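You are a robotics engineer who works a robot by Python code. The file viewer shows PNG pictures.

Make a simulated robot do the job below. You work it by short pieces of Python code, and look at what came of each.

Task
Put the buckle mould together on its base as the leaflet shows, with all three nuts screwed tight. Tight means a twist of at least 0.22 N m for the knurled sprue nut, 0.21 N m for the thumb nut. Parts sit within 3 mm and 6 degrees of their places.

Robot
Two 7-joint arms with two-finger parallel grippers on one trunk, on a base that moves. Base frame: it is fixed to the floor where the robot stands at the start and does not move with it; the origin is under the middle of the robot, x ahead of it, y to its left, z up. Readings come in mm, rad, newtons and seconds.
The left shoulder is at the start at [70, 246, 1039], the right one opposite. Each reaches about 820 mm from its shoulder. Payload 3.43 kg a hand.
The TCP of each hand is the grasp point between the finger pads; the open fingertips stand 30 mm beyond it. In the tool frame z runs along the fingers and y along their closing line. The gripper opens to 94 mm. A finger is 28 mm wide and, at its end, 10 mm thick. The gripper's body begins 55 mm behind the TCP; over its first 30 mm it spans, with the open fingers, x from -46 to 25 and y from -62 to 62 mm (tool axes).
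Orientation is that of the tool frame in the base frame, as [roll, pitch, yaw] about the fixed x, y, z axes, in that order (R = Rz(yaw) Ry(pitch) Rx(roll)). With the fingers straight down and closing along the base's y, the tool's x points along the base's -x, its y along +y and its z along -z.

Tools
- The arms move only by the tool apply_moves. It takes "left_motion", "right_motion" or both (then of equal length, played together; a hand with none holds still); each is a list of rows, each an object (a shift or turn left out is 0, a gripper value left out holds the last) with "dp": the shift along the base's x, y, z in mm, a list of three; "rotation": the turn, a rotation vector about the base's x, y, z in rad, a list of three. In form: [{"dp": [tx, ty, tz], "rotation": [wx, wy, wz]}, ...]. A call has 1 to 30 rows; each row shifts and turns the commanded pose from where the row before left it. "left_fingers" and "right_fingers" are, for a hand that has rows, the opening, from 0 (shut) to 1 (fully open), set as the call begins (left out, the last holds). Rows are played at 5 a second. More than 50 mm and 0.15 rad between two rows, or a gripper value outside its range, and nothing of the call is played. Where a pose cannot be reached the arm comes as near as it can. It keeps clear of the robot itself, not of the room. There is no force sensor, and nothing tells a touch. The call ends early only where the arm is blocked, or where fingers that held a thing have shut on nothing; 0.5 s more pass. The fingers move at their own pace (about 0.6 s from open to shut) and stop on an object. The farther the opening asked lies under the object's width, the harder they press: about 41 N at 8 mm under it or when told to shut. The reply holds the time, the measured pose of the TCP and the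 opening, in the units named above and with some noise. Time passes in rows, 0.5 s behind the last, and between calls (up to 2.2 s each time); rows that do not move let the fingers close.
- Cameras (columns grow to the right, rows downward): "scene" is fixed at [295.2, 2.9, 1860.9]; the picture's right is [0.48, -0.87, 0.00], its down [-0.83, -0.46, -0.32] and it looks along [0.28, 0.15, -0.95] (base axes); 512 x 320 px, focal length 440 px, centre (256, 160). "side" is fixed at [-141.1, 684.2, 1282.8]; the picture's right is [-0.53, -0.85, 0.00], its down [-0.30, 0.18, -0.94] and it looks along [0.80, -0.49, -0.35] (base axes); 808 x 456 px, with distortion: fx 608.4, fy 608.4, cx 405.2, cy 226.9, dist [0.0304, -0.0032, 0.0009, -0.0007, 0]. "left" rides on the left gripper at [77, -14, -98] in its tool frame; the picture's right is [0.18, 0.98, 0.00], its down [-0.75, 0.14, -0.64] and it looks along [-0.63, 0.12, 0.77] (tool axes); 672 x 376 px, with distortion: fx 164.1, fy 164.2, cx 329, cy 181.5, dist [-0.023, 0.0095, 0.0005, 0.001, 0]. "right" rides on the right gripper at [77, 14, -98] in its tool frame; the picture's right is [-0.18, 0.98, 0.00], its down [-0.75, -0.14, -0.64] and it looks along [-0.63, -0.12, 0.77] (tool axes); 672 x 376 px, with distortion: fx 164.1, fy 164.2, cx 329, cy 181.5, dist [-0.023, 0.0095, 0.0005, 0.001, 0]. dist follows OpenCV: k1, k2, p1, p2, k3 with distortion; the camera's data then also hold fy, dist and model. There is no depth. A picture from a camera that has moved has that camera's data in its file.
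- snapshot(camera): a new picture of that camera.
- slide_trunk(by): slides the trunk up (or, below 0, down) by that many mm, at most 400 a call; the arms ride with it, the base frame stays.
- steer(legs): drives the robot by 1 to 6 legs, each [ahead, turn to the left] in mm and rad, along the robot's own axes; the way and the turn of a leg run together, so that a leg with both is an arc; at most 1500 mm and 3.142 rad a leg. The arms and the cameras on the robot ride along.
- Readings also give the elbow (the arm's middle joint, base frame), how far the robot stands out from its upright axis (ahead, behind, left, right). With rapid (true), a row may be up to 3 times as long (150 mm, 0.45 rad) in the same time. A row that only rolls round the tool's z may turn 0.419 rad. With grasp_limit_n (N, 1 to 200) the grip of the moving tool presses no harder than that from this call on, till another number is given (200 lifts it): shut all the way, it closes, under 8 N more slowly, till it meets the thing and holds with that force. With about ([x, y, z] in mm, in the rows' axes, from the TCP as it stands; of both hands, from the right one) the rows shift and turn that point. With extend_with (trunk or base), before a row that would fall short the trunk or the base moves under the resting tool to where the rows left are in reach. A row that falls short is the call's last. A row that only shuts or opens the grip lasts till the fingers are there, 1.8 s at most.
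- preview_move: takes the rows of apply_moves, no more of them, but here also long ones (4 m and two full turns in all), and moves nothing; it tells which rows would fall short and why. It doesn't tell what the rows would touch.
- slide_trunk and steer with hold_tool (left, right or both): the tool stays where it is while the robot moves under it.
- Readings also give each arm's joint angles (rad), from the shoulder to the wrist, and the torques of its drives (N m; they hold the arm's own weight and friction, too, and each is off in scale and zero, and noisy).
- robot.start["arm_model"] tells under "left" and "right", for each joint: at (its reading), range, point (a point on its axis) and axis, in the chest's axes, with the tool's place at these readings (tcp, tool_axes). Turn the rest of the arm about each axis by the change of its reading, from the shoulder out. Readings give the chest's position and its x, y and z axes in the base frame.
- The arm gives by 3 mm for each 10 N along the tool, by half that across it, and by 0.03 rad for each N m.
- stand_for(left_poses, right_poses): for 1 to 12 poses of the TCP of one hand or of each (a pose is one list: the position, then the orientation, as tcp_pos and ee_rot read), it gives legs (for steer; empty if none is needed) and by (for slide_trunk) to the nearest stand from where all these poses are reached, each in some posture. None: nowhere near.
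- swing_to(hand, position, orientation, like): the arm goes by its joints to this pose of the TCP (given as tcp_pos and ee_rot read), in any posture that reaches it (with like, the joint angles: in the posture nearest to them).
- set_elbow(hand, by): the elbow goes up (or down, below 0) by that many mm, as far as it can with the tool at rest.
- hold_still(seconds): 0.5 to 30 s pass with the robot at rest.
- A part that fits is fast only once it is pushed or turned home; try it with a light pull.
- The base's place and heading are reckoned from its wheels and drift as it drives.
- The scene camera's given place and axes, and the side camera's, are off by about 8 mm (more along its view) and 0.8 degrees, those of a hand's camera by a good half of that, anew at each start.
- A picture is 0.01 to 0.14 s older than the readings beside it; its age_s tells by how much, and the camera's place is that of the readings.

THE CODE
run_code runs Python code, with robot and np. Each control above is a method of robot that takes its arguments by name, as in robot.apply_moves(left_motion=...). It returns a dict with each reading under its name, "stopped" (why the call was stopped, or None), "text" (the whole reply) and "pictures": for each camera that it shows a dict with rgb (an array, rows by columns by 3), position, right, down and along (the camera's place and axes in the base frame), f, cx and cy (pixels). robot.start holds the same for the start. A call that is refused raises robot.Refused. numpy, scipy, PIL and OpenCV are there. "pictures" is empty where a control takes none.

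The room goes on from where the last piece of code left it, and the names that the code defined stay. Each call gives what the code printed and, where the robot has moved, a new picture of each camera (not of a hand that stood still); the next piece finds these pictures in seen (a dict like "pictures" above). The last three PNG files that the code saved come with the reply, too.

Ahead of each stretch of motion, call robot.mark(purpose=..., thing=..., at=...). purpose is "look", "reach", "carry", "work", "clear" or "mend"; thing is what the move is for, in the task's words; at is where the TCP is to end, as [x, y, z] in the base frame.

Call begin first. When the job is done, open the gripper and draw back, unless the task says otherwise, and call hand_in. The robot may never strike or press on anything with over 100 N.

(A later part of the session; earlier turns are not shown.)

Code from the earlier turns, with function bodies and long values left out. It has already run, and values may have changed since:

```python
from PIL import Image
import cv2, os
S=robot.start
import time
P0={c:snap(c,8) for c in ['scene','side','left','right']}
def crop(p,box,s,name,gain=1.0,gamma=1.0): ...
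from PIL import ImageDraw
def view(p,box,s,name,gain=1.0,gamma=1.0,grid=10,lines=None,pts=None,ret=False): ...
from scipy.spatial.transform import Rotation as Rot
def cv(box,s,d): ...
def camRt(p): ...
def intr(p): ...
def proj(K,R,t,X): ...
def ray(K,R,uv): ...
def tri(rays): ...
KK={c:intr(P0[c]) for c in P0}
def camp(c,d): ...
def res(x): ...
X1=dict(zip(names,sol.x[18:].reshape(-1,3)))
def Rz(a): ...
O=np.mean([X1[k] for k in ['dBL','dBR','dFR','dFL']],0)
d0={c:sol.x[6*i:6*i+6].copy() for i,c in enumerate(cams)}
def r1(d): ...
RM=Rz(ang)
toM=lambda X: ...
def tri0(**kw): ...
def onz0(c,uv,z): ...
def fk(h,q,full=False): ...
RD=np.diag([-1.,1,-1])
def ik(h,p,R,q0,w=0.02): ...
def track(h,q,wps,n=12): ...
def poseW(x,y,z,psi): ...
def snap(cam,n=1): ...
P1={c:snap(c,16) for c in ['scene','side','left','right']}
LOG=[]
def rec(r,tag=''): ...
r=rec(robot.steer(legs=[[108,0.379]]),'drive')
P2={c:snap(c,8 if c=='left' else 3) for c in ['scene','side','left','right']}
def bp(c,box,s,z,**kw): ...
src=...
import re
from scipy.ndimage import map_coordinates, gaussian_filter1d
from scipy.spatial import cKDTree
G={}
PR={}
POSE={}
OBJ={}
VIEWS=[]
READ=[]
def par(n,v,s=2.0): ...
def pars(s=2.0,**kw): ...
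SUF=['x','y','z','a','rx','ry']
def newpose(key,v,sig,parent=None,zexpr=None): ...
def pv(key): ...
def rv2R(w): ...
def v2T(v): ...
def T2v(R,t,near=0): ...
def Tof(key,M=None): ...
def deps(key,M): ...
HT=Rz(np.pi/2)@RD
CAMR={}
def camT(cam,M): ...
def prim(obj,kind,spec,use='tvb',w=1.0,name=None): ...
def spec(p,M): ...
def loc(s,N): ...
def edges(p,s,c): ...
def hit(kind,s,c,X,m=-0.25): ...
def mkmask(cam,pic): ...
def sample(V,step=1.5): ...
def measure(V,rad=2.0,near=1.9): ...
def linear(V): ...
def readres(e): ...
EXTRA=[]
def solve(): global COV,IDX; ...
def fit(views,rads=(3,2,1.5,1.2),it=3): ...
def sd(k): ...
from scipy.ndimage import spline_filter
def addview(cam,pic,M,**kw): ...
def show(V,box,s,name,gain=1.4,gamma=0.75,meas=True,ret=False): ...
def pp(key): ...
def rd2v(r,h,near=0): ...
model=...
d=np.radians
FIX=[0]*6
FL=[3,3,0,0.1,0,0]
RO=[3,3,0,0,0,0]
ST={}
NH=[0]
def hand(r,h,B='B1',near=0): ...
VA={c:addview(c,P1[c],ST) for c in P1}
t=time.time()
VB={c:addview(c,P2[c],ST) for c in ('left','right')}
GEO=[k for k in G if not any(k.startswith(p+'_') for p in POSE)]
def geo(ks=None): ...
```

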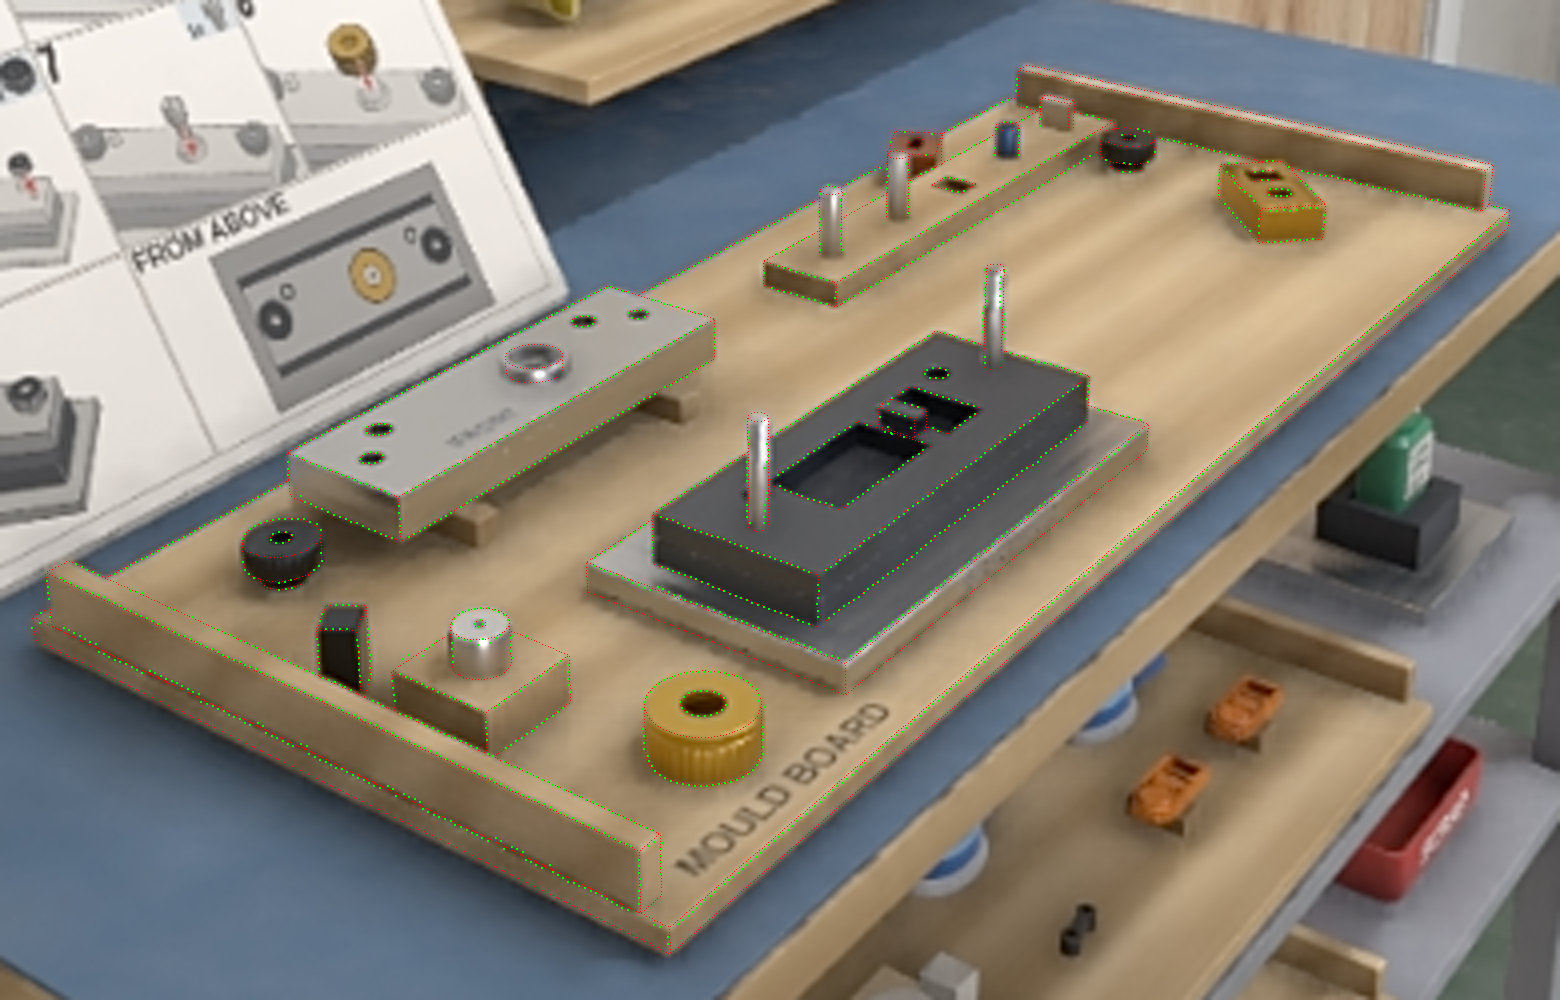

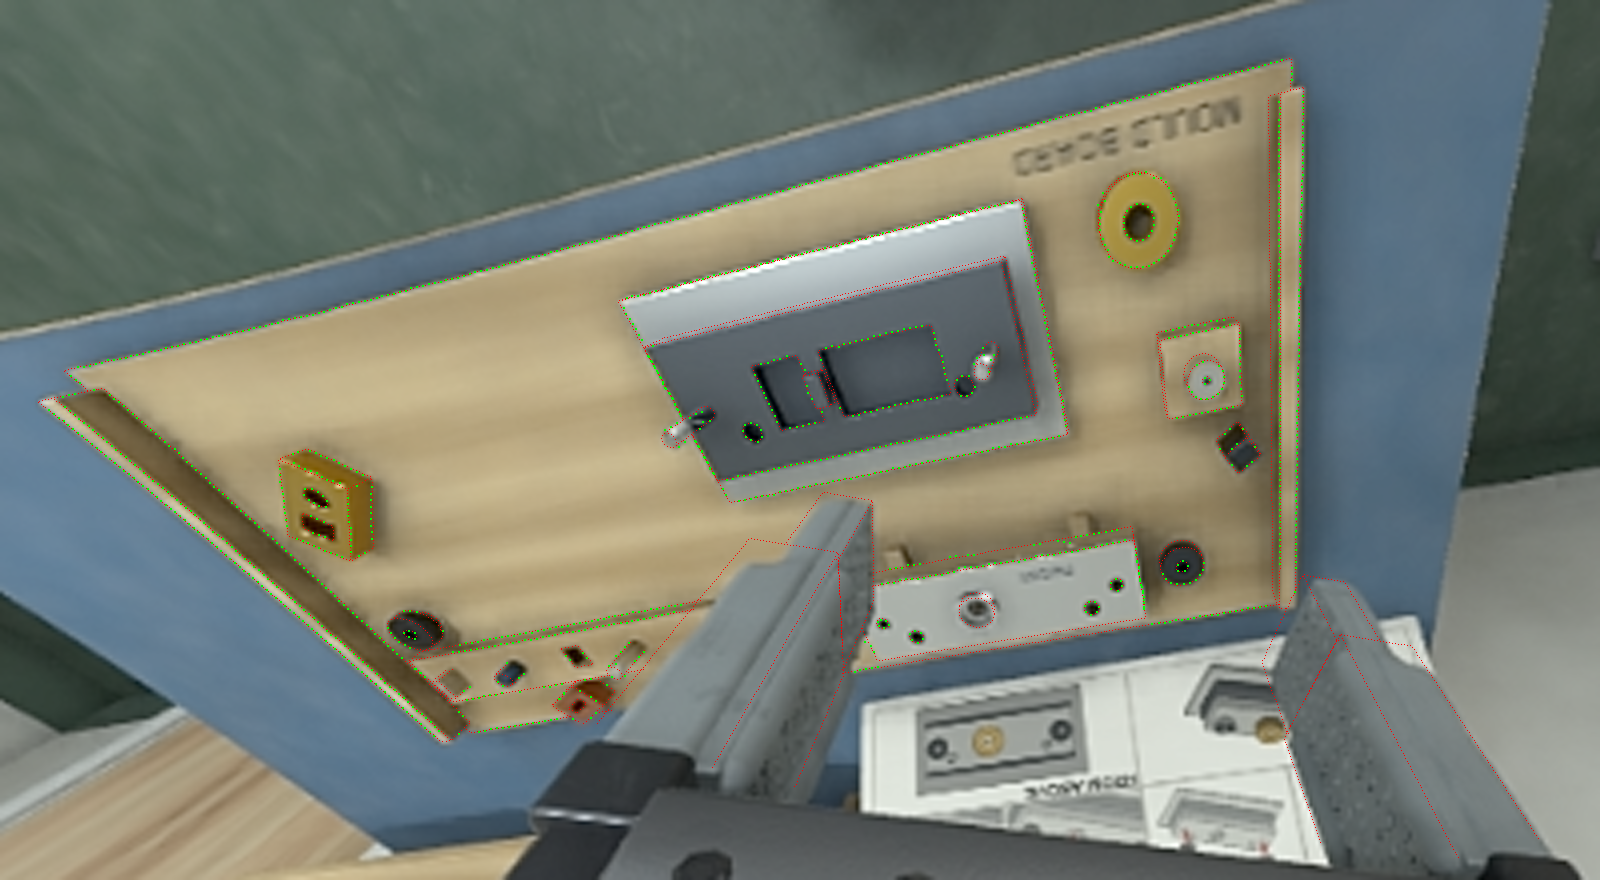

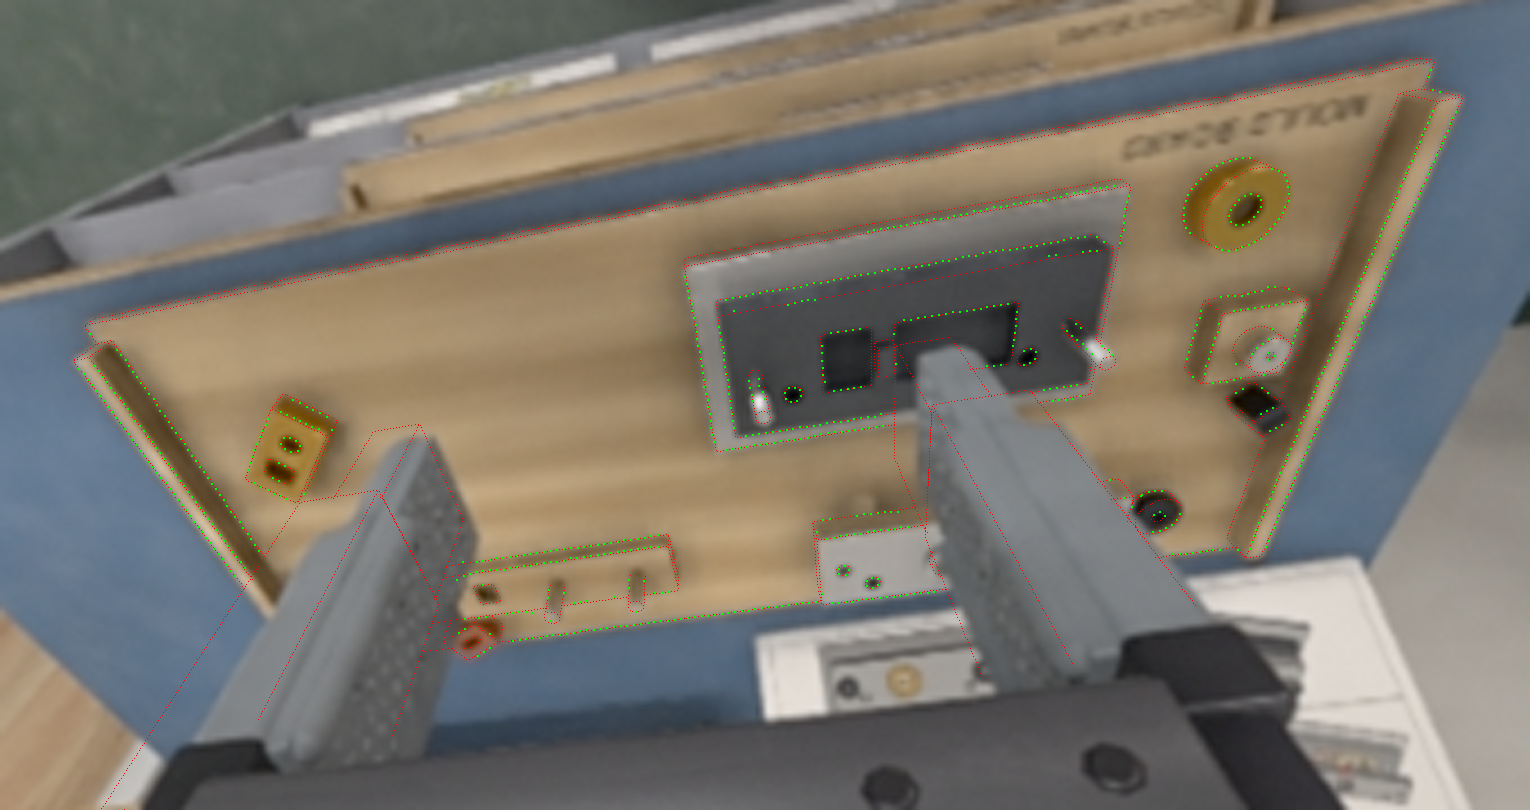

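```python
_edges0=edges
def edges(p,s,c):
    if 'r' not in p['use']: return _edges0(p,s,c)
    r=p.get('r',1.5); E=[]
    ce=np.array([s[0],s[1],(s[4]+s[5])/2]); hf=np.array([s[2]/2,s[3]/2,(s[5]-s[4])/2]); q=c-ce; hi=hf-r
    for ax in range(3):
        i,j=[a for a in range(3) if a!=ax]
        for si in(-1,1):
            for sj in(-1,1):
                v=np.array([q[i]-si*hi[i],q[j]-sj*hi[j]]); v/=np.linalg.norm(v)
                for n in(np.array([-v[1],v[0]]),np.array([v[1],-v[0]])):
                    if n[0]*si>0 and n[1]*sj>0:
                        a=np.zeros(3); a[i]=si*hi[i]+r*n[0]; a[j]=sj*hi[j]+r*n[1]; b=a.copy(); a[ax]=-hi[ax]; b[ax]=hi[ax]
                        a/=hf;b/=hf;a[2]=(a[2]+1)/2;b[2]=(b[2]+1)/2
                        use=('v' in p['use']) if ax==2 else (('t' if sj>0 else 'b') in p['use'])
                        E.append(((lambda a,b:lambda t:np.outer(1-t,a)+np.outer(t,b))(a,b),use,1.0))
    return E
pars(f_w=24,f_t=10,f_z=-5,f_w2=28,f_t2=14,f_g=0.5); par('f_tip',-30,0.5)
for h,W in(('left','WL'),('right','WR')):
    OBJ[h]=[]
    for sg in '-+':
        prim(h,'box',sg+'(%s+f_t)/2,0,f_t,f_w,f_tip,f_z+2'%W,'rvb',0.7)
        prim(h,'box',sg+'(%s+f_t2+f_g)/2,0,f_t2-f_g,f_w2,f_z,45'%W,'rvb',0.5)
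        prim(h,'box',sg+'(%s/2+11),0,16,28,45,66'%W,'')
    prim(h,'box','0,0,100,36,53,80',''); prim(h,'box','0,0,110,60,75,110','-'); prim(h,'cyl','0,0,80,80,100,200','-')
    prim(h,'box','%d,-88,55,65,80,160'%(15 if h=='left' else -15),'-')
VB['side']=addview('side',P2['side'],ST,skip=[o for o in OBJ if o not in('left','right')])
fit(VIEWS,(4,3,2,2,1.5,1.2))
for k in list(POSE)[14:]: pp(k)
geo('f_w f_t f_z f_w2 f_t2 f_g f_tip')
def tile(ims,name,cols=None):
    cols=cols or len(ims); rows=[ims[i:i+cols] for i in range(0,len(ims),cols)]
    W=max(sum(i.width for i in r) for r in rows); H=sum(max(i.height for i in r) for r in rows)
    o=Image.new('RGB',(W,H)); y=0
    for r in rows:
        x=0
        for i in r: o.paste(i,(x,y)); x+=i.width
        y+=max(i.height for i in r)
    o.save(name)
tile([show(VB['side'],(170,90,320,230),6,'',ret=True),show(VB['side'],(500,50,600,170),7,'',ret=True)],'a.png'); show(VB['left'],(190,120,470,240),5.5,'b.png'); show(VB['right'],(190,120,470,240),5.5,'c.png')
```

```text
cam_side [-666.56 -433.3   414.44   -0.05    0.27    0.32] +- [0.72 0.77 0.58 0.04 0.04 0.02]
cam_scene [ 132.34 -282.96 1001.33    0.47   -0.1     0.53] +- [1.31 1.47 1.13 0.05 0.08 0.07]
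cam_left [ 16.69 -76.17  96.37  -0.3   -0.38  -0.26] +- [0.15 0.18 0.51 0.05 0.08 0.05]
cam_right [-13.77 -80.92  97.76   0.19  -0.08  -0.24] +- [0.21 0.19 0.52 0.07 0.08 0.06]
B0 [-2.98  1.75  4.13  0.26  0.    0.  ] +- [0.42 0.43 0.64 0.08 0.   0.  ]
B1 [-3.75  1.28  4.56  0.36  0.    0.  ] +- [0.4  0.43 0.63 0.08 0.   0.  ]
hl1 [-120.97    9.88  255.74  -21.49    0.07    0.01] +- [0.19 0.23 0.53 0.07 0.07 0.06]
hr2 [ 205.94 -249.97  246.36  -21.54    0.14    0.11] +- [0.45 0.39 0.57 0.08 0.07 0.07]
hl3 [-298.88   22.98  255.7     0.1     0.07    0.02] +- [0.3  0.3  0.54 0.07 0.07 0.05]
hr4 [100.82 -99.11 246.77   0.01   0.11   0.16] +- [0.28 0.26 0.54 0.08 0.07 0.06]
f_w 28.16(0.13), f_t 10.11(0.10), f_z -3.18(0.50), f_w2 27.01(0.20), f_t2 15.43(0.12), f_g -2.19(0.08), f_tip -29.93(0.47)
at 2 s; pictures: a.png, b.png, c.png
```

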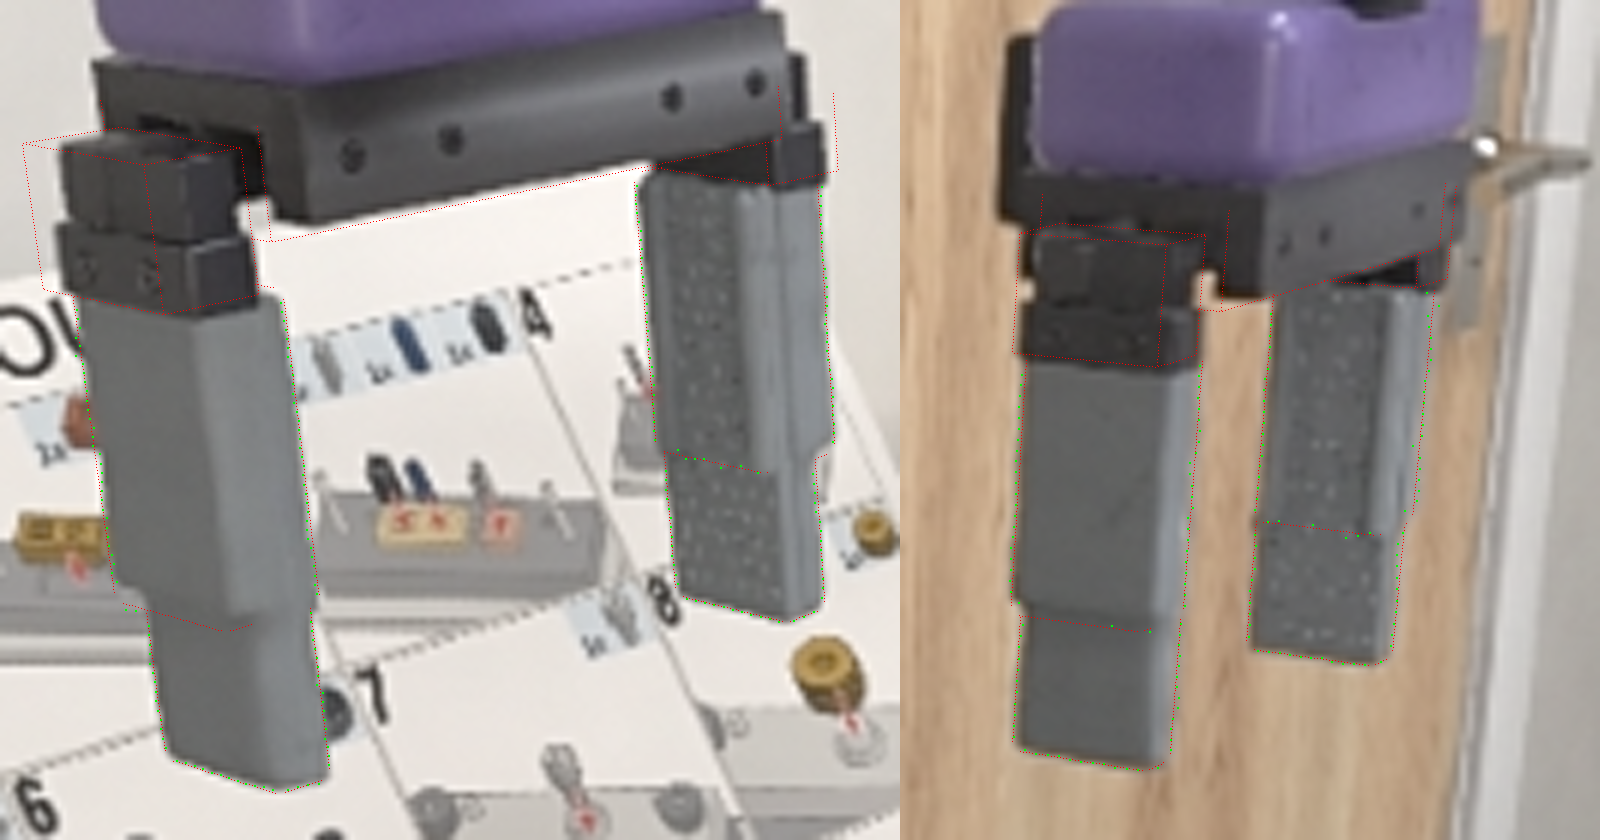

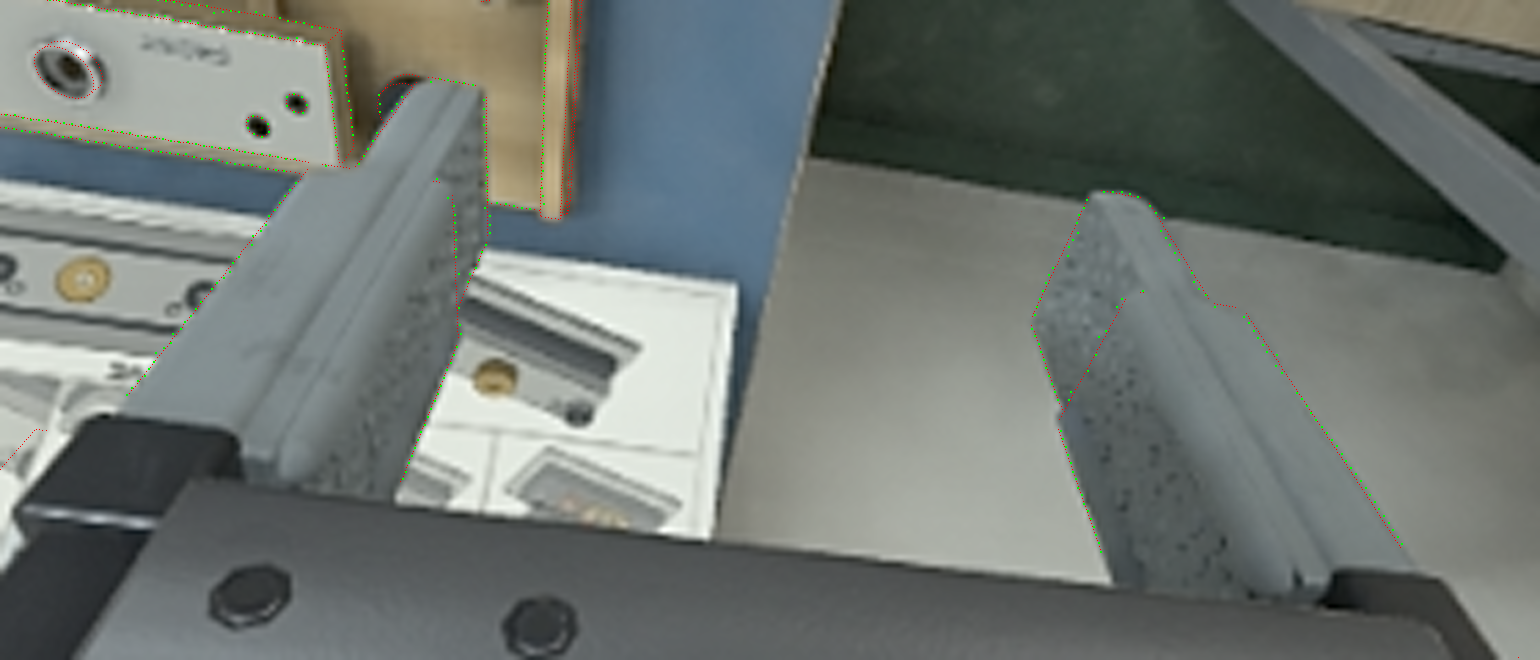

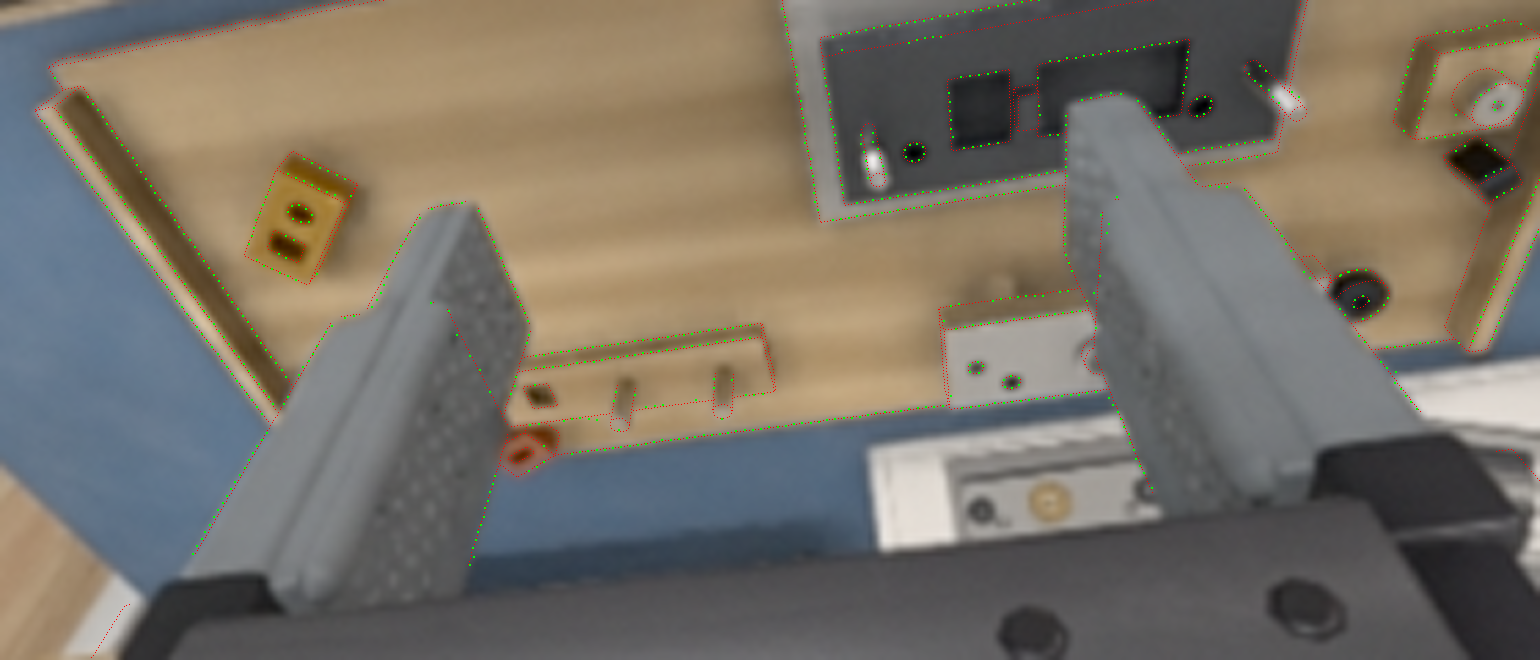

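```python
par('f_o',1.0,1.5)
for h,W in(('left','WL'),('right','WR')):
    OBJ[h]=[]
    for sg in '-+':
        prim(h,'box',sg+'(%s+f_o+f_t)/2,0,f_t,f_w,f_tip,f_z+2'%W,'rvb',0.7)
        prim(h,'box',sg+'(%s+f_o+f_t2+f_g)/2,0,f_t2-f_g,f_w2,f_z,45'%W,'rv',0.5)
        prim(h,'box',sg+'(%s/2+10),0,14,28,45,66'%W,'')
    prim(h,'box','0,0,96,36,54,80',''); prim(h,'box','0,0,110,60,75,110','-'); prim(h,'cyl','0,0,80,80,100,200','-')
    prim(h,'box','%d,-88,55,65,80,160'%(15 if h=='left' else -15),'-')
fit(VIEWS,(2,1.5,1.2))
for k in list(POSE)[14:]: pp(k)
geo('f_o f_w f_t f_z f_w2 f_t2 f_g f_tip zb in_h rk_h')
from scipy.interpolate import BSpline
CUR={h:pv(ST[h]) for h in('left','right')}
def plan(v0,wps,vmax=42,wmax=0.143,ramp=2.0,nmin=1,vend=None):
    """B-spline over control points (x,y,z), yaw spread over the path; ends upright unless tilt is given"""
    tgt=np.r_[wps[-1],0,0][:6]; Cp=np.array([v0[:3]]+[w[:3] for w in wps],float); k=min(3,len(Cp)-1)
    kn=np.r_[[0]*k,np.linspace(0,1,len(Cp)-k+1),[1]*k]; u=np.linspace(0,1,400); Pp=BSpline(kn,Cp,k)(u)
    L=np.r_[0,np.cumsum(np.linalg.norm(np.diff(Pp,axis=0),axis=1))]+1e-9*u
    T=max(L[-1]/vmax,abs(tgt[3]-v0[3])/wmax); rp=min(ramp,max(T,1e-3)); n=max(nmin,int(np.ceil(T+rp)))
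    t=np.linspace(0,n,n*20+1); sp=np.minimum(1,np.minimum(t,n-t)/rp); s=np.r_[0,np.cumsum((sp[1:]+sp[:-1])/2)]; s=(s/s[-1])[::20]
    return np.array([np.r_[[np.interp(a*L[-1],L,Pp[:,i]) for i in range(3)],v0[3:]+(tgt[3:]-v0[3:])*a] for a in s])
def rows(path):
    Rb,_=Tof('B1'); A=RM@Rb.T; out=[]
    for a,b in zip(path[:-1],path[1:]):
        Ra,ta=v2T(a); Rn,tn=v2T(b)
        out.append(dict(dp=[float(x) for x in A@(tn-ta)],rotation=[float(x) for x in A@Rot.from_matrix(Rn@Ra.T).as_rotvec()]))
    return out
def toW(x):
    Rb,tb=Tof('B1'); return [round(float(a),1) for a in RM@(Rb.T@(np.array(x[:3])-tb))+O]
def rdM(r,h):
    Rb,tb=Tof('B1'); R,t=v2T(rd2v(r,h)); return T2v(Rb@R,Rb@t+tb,CUR[h][3])
U6=np.array([1,1,1,57.296,57.296,57.296])
def run(h,path,width=None,tag='',quiet=False,**kw):
    a={h+'_motion':rows(path)}
    if width is not None: a[h+'_fingers']=float(width/94.)
    r=rec(robot.apply_moves(**a,**kw),tag); CUR[h]=np.array(path[-1],float); LOG[-1]['cmd']=(h,CUR[h].copy())
    if not quiet or r['stopped']: print(tag,'t',r['time_s'],'stop',r['stopped'],'cmd',CUR[h]*U6,'read-cmd',(rdM(r,h)-CUR[h])*U6,'w',r[h+'_width'],'\n   q',r[h+'_joint angles'],'tau',r[h+'_joint torques'],r['trunk travel left (down, up)'])
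    return r
def prev(h,path): print(robot.preview_move(**{h+'_motion':rows(path)})['text'])
def mark(p,thing,x): robot.mark(purpose=p,thing=thing,at=toW(x))
c=pv('copper0'); ztop=G['zb']+G['in_h']; psi=c[3]-np.pi/2
g=np.array([c[0],c[1],0])+Rz(psi)@[0,-10,0]
pth=plan(CUR['right'],[(g[0]-40,g[1]-60,170),(g[0],g[1],110),(g[0],g[1],ztop+30+20,psi)])
print(len(pth),pth[-1]*U6); prev('right',pth)
```

```text
cam_side [-666.82 -433.38  414.57   -0.05    0.27    0.31] +- [0.74 0.78 0.59 0.04 0.04 0.02]
cam_scene [ 132.23 -283.21 1001.78    0.47   -0.1     0.52] +- [1.31 1.48 1.17 0.05 0.08 0.07]
cam_left [ 16.68 -76.2   96.49  -0.3   -0.38  -0.27] +- [0.16 0.19 0.53 0.06 0.08 0.05]
cam_right [-13.81 -80.95  98.03   0.19  -0.1   -0.25] +- [0.22 0.2  0.53 0.07 0.08 0.06]
B0 [-2.99  1.71  4.12  0.26  0.    0.  ] +- [0.42 0.43 0.65 0.09 0.   0.  ]
B1 [-3.8   1.3   4.55  0.37  0.    0.  ] +- [0.4  0.43 0.64 0.08 0.   0.  ]
hl1 [-121.06    9.89  255.74  -21.48    0.07    0.01] +- [0.19 0.23 0.54 0.07 0.07 0.06]
hr2 [ 206.02 -250.05  246.34  -21.54    0.15    0.11] +- [0.46 0.4  0.58 0.09 0.07 0.07]
hl3 [-299.02   23.01  255.71    0.11    0.07    0.03] +- [0.31 0.3  0.55 0.07 0.07 0.05]
hr4 [100.86 -99.1  246.73   0.01   0.12   0.16] +- [0.28 0.26 0.55 0.08 0.07 0.06]
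f_o 0.46(0.29), f_w 28.23(0.14), f_t 10.08(0.10), f_z -4.76(1.95), f_w2 27.58(0.29), f_t2 15.16(0.15), f_g -2.05(0.11), f_tip -29.84(0.48), zb -31.46(0.13), in_h 17.37(0.20), rk_h 11.73(0.19)
22 [ 294.12  186.47   35.91 -153.65    0.      0.  ]
every row is in reach
at 2 s; pictures: scene, side
```

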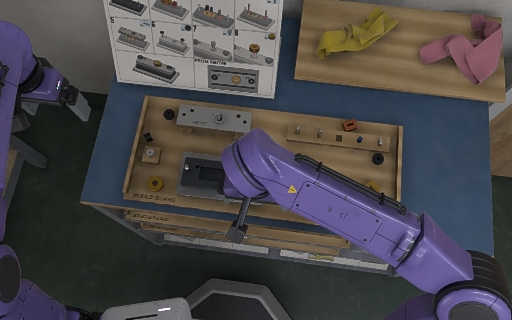

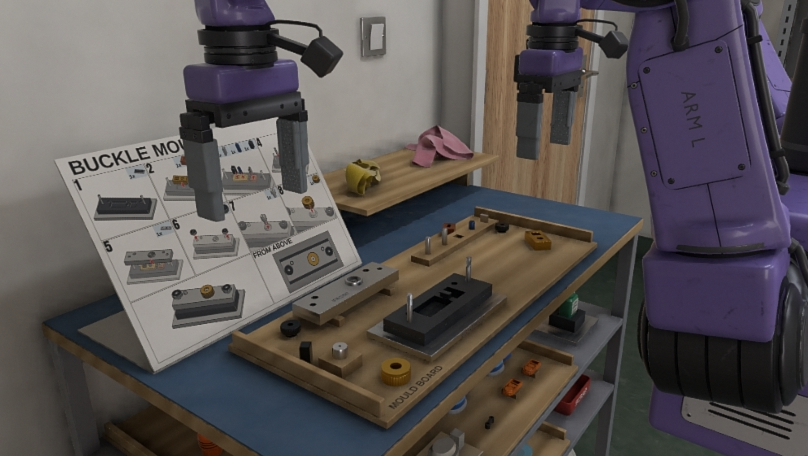

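```python
mark('reach','copper insert',[g[0],g[1],ztop+23.5])
r=run('right',pth,42,'cop hover')
def look(r,h,side=True,n=None,rads=(4,3,2,1.5,1.2),scene=False):
    k=hand(r,h,near=CUR[h][3]); Vs={h:addview(h,snap(h,n or (8 if h=='left' else 3)),ST)}
    if side: Vs['side']=addview('side',snap('side',3),ST,skip=[o for o in OBJ if ST.get(o) and ST[o]==o+'0' or (o in('left','right') and o!=h)])
    fit(list(Vs.values()),rads)
    print(k,'seen-cmd',(pv(k)-CUR[h])*U6,'read-seen',(rdM(r,h)-pv(k))*U6,'res',[round(float(np.median(np.abs(V['r']))),2) for V in Vs.values()])
    return Vs
def around(V,X,hw,hh,s,name='',**kw):
    R,t=camT(V['cam'],V['M']); u=proj(KK[V['cam']],R,t,np.array(X,float)[:3])[0]
    return show(V,(u[0]-hw,u[1]-hh,u[0]+hw,u[1]+hh),s,name,ret=not name,**kw)
def raw(V,X,hw,hh,s,name='',gain=1.4,gamma=0.75):
    R,t=camT(V['cam'],V['M']); u=proj(KK[V['cam']],R,t,np.array(X,float)[:3])[0]
    return view(V['pic'],(u[0]-hw,u[1]-hh,u[0]+hw,u[1]+hh),s,name,gain,gamma,grid=0,ret=not name)
Vs=look(r,'right')
for k in('cam_right','B1','copper0'): pp(k)
show(Vs['right'],(100,20,560,240),3.4,'a.png')
tile([around(Vs['right'],[297,177,-14],35,35,11),raw(Vs['right'],[297,177,-14],35,35,11)],'b.png')
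```

```text
cop hover t 6.9 stop None cmd [ 294.12  186.47   35.91 -153.65    0.      0.  ] read-cmd [ 1.77  1.04  1.13  0.03 -0.19  0.13] w 42.4 
   q [1.979, 0.476, 0.939, 1.03, 1.597, 1.698, -0.583] tau [21.1, -0.71, 7.11, -5.22, 0.1, -0.02, 0.13] [-619.0, 221.0]
hr5 seen-cmd [-1.08  0.51  1.6   0.12 -0.26  0.11] read-seen [ 1.48  0.38  0.01 -0.05  0.07  0.02] res [0.17, 0.29]
cam_right [-13.94 -81.29  98.18   0.17  -0.03  -0.29] +- [0.16 0.17 0.52 0.06 0.06 0.05]
B1 [-5.04  0.96  5.04  0.4   0.    0.  ] +- [0.31 0.31 0.58 0.06 0.   0.  ]
copper0 [299.29 177.72   0.   -64.08   0.     0.  ] +- [0.29 0.27 0.   0.44 0.   0.  ]
at 7 s; pictures: scene, right, side, a.png, b.png
```

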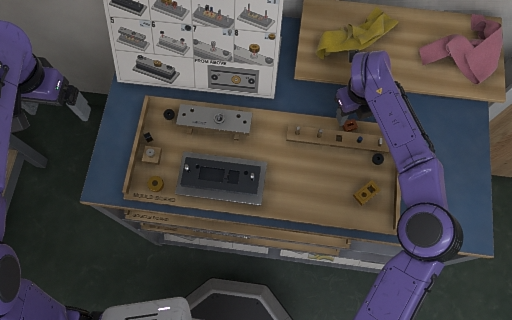

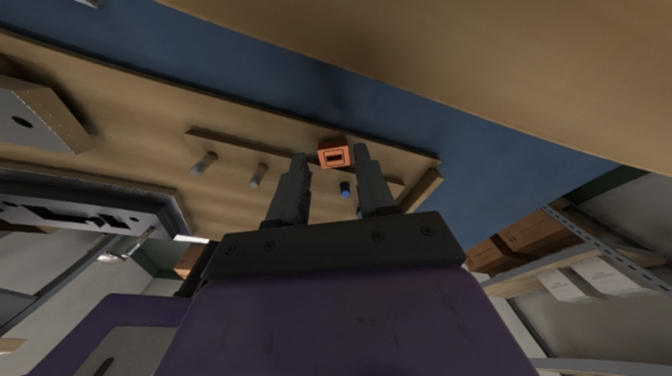

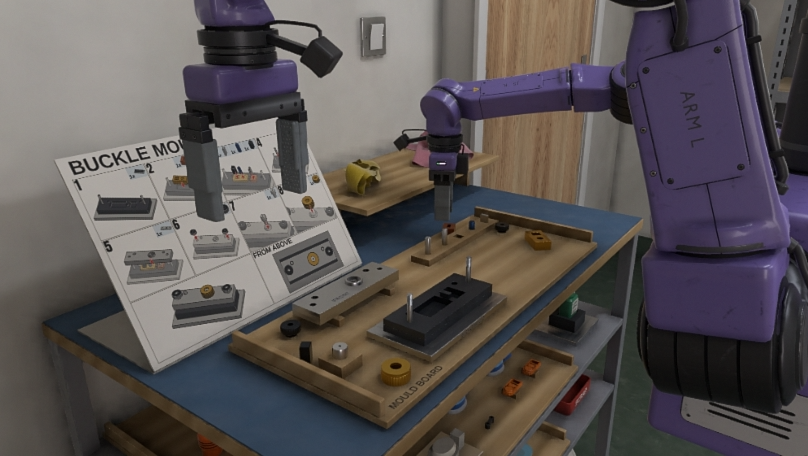

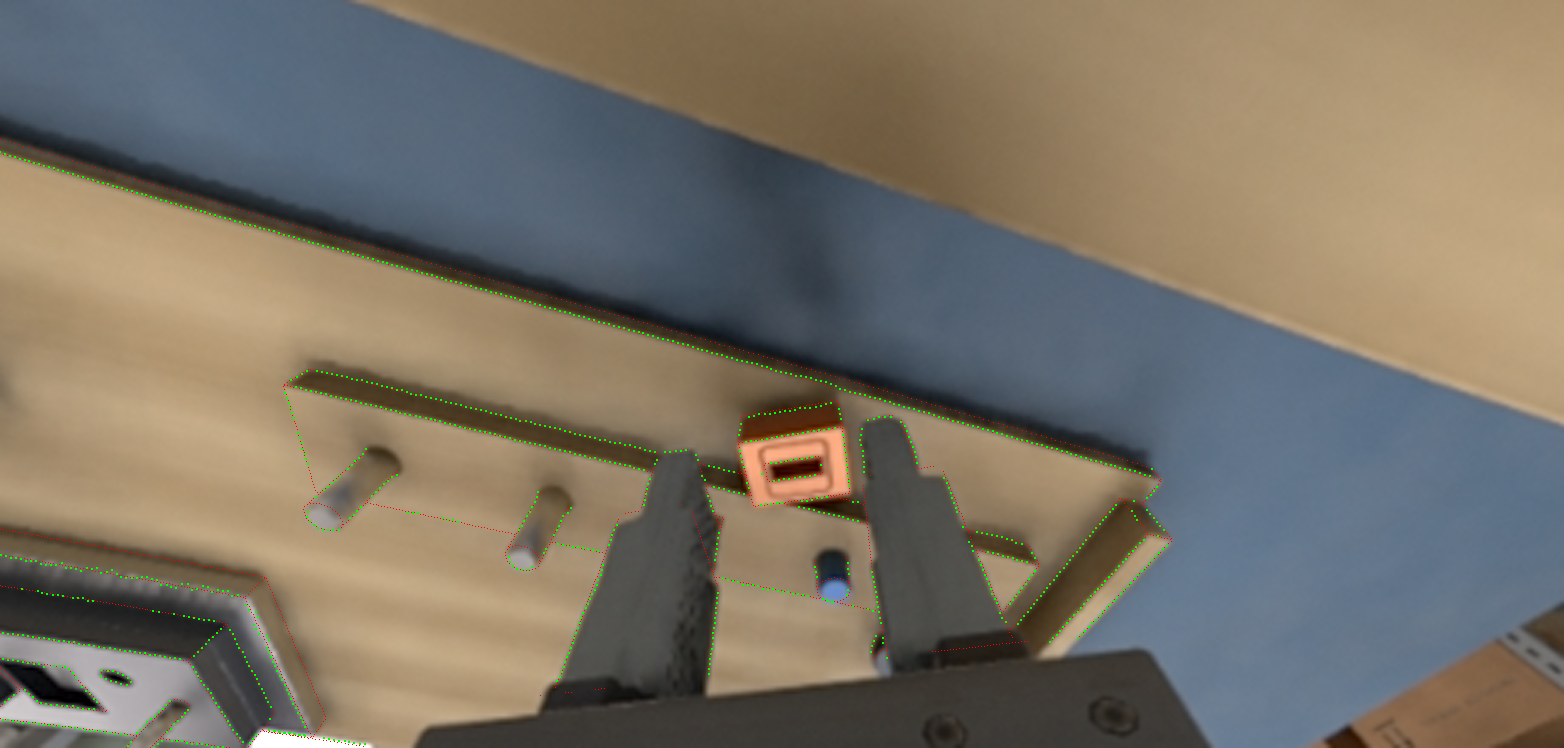

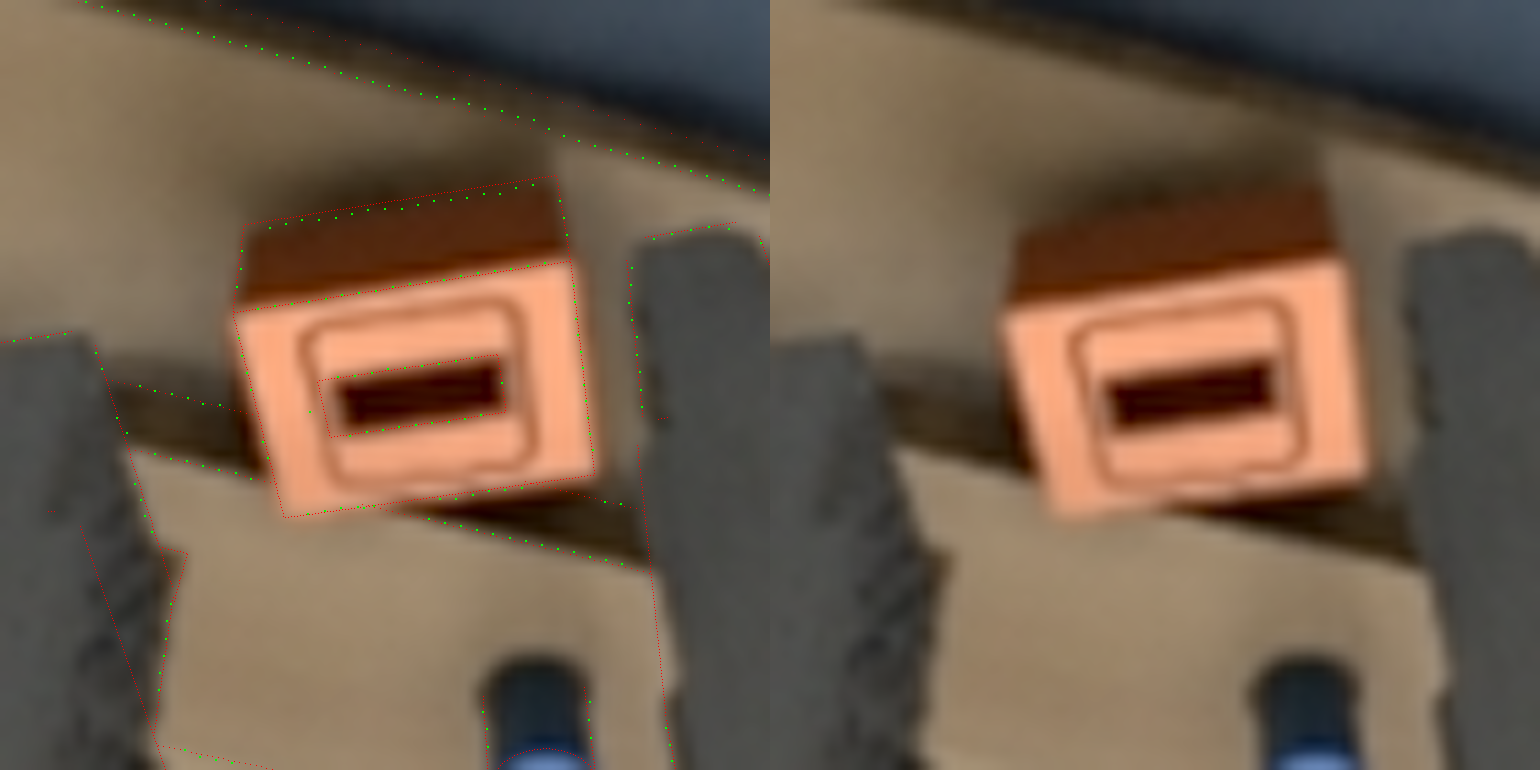

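```python
K0={c:intr(P0[c]) for c in P0}
for c in K0:
    par('K%s_cx'%c,0,0.5 if c in('left','right') else 0); par('K%s_cy'%c,0,0.5 if c in('left','right') else 0); par('K%s_f'%c,0,0.001)
s2=src[src.index('def linear(V):'):src.index('def readres')].replace("    nms=[k for k in J if","    c=V['cam']; J['K%s_cx'%c]=D['n'][:,0]; J['K%s_cy'%c]=D['n'][:,1]; J['K%s_f'%c]=((uv-[K[2],K[3]])*D['n']).sum(1)\n    nms=[k for k in J if")
exec(s2)
_solve0=solve
def solve():
    _solve0()
    for c in K0:
        k=K0[c]; f=1+G['K%s_f'%c]; KK[c]=(k[0]*f,k[1]*f,k[2]+G['K%s_cx'%c],k[3]+G['K%s_cy'%c],k[4])
fit(VIEWS,(2,1.5,1.5,1.2))
print({k:round(G[k],4) for k in G if k[0]=='K'})
def reads():
    for e in READ: print(e['key'],readres(e)*e['sig']*U6)
reads()
for k in('cam_left','cam_right','B0','B1','copper0','hr5'): pp(k)
for V in VIEWS: print(V['cam'],len(V['r']),np.median(np.abs(V['r'])))
geo()
def resmap(V,name,s=2.4,k=30,box=None):
    H,W=V['mask'].shape; box=box or (0,0,W,H); im=view(V['pic'],box,s,'',1.3,0.8,grid=0,ret=True); d=ImageDraw.Draw(im)
    for m,n,r in zip(V['D']['m'],V['D']['n'],V['r']):
        a=(m-box[:2]+.5)*s; b=a-n*r*k; d.line([tuple(a),tuple(b)],fill=(255,0,0))
    im.save(name)
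resmap(Vs['right'],'a.png'); around(Vs['side'],[297,177,10],50,45,10,'b.png')
for e in LOG+[dict(S,campose={c:camRt(p) for c,p in S['pictures'].items()})]:
    for h in('left','right'):
        if h in e['campose']:
            Rt=Rot.from_euler('xyz',e[h+'_ee_rot']).as_matrix(); R,t=e['campose'][h]
            print(h,Rt.T@(t-np.array(e[h+'_tcp_pos'])),Rot.from_matrix(HT@Rt.T@R@CAMR[h].T).as_rotvec()*1000)
```

```text
{'Kscene_cx': 0.0, 'Kscene_cy': 0.0, 'Kscene_f': np.float64(-0.0002), 'Kside_cx': 0.0, 'Kside_cy': 0.0, 'Kside_f': np.float64(-0.0003), 'Kleft_cx': np.float64(0.2568), 'Kleft_cy': np.float64(0.3026), 'Kleft_f': np.float64(-0.0004), 'Kright_cx': np.float64(0.2213), 'Kright_cy': np.float64(0.207), 'Kright_f': np.float64(-0.0003)}
hl1 [ 0.39  0.1  -0.28  0.04 -0.02 -0.  ]
hr2 [-0.44 -0.08  0.35  0.11 -0.03  0.05]
hl3 [ 0.62  0.18  0.25 -0.05  0.12 -0.04]
hr4 [ 0.55  0.13 -0.21 -0.11 -0.08  0.02]
hr5 [-1.21 -0.31  0.04  0.05 -0.07 -0.01]
cam_left [ 16.48 -76.24  96.75  -0.3   -0.3   -0.26] +- [0.19 0.2  0.57 0.06 0.08 0.05]
cam_right [-14.06 -81.12  98.08   0.18   0.02  -0.28] +- [0.18 0.2  0.54 0.06 0.07 0.05]
B0 [-3.44  1.43  4.73  0.25  0.    0.  ] +- [0.45 0.41 0.64 0.08 0.   0.  ]
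B1 [-5.18  1.    5.09  0.42  0.    0.  ] +- [0.32 0.32 0.58 0.06 0.   0.  ]
copper0 [299.35 177.74   0.   -64.28   0.     0.  ] +- [0.3  0.28 0.   0.44 0.   0.  ]
hr5 [ 293.14  187.14   37.62 -153.52   -0.26    0.13] +- [0.3  0.3  0.52 0.07 0.07 0.06]
scene 1273 0.1413498553363776
side 2131 0.15208864963745533
left 1704 0.11045978569442544
right 1351 0.14639084972372032
left 1701 0.13036861837520386
right 1103 0.11854166050127354
side 373 0.22457658035479292
right 1911 0.16221929687822284
side 61 0.301622687747477
zb -31.79(0.11), bo_x 100.27(0.16), bo_y 59.92(0.10), bo_l 657.45(0.54), bo_w 279.16(0.28), bo_t 9.00(2.00), ra_h 21.02(0.11), ra_t 9.42(0.11), ra_w 258.11(0.32), rk_x 272.67(0.26), rk_y 139.98(0.17), rk_l 254.78(0.34), rk_w 40.06(0.18), rk_h 11.89(0.13), rs_x 275.05(0.32), rs_l 14.47(0.33), rs_w 17.07(0.41), bk_l 39.88(0.14), bk_h 17.65(0.19), bk_x -179.78(0.19), bk_y 35.04(0.13), ba_l 208.39(0.37), ba_w 109.04(0.26), dk_h 19.82(0.13), dk_l 183.19(0.21), dk_w 69.74(0.15), p1_x -21.90(0.12), p1_l 58.58(0.22), p_w 32.37(0.15), p2_x 30.99(0.13), p2_l 24.61(0.23), p2_w 32.36(0.18), dh_x 58.93(0.10), dh_y 14.07(0.10), dh_d 9.55(0.17), st_x 77.05(0.12), st_d 7.00(0.19), st_h 41.51(2.00), rn_x 12.63(0.24), rn_l 8.36(0.53), rn_w 14.70(0.69), rn_h 7.89(0.26), pk_d 10.00(2.00), tp_l 184.17(0.25), tp_w 56.09(0.14), tp_h 17.97(0.11), tp_z 11.83(0.14), ts_d 8.48(0.15), td_d 9.49(0.21), bs_x 12.60(2.00), bs_d 22.00(2.00), bs_h 6.00(2.00), bs_i 14.00(2.00), br_l 57.23(0.37), br_w 31.40(0.24), in_h 17.83(0.16), sq_x -11.27(0.41), sq_l 12.66(0.70), sq_w 15.01(1.22), ro_x 11.51(0.43), ro_d 11.09(0.52), cp_l 23.91(0.19), cp_w 31.68(0.16), sl_l 6.61(0.29), sl_w 18.61(0.64), sl_x -0.13(0.18), sl_y -1.32(0.34), k_l 13.15(0.22), k_w 15.12(0.36), co_h 27.07(0.20), bl_d 11.62(0.19), bd_l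 5.82(1.01), bd_w 16.50(1.37), dw_d 9.88(0.15), dw_h 42.83(0.24), tn_d 27.10(0.28), tn_h 15.76(0.20), tn_z 6.28(0.36), tn_d2 16.88(1.41), tn_i 7.58(0.36), bu_d 18.83(0.22), bu_h 14.37(0.24), bu_i 3.69(0.31), sn_d 36.26(0.15), sn_h 17.34(0.16), sn_i 13.98(0.16), f_w 28.15(0.13), f_t 10.18(0.09), f_z -4.52(1.95), f_w2 28.02(0.24), f_t2 14.96(0.12), f_tip -29.85(0.48)
left [ 76.09 -16.19 -99.36] [-2.07  0.05  0.6 ]
right [ 76.26  14.88 -98.33] [-0.01 -1.69  5.22]
at 7 s; pictures: a.png, b.png
```

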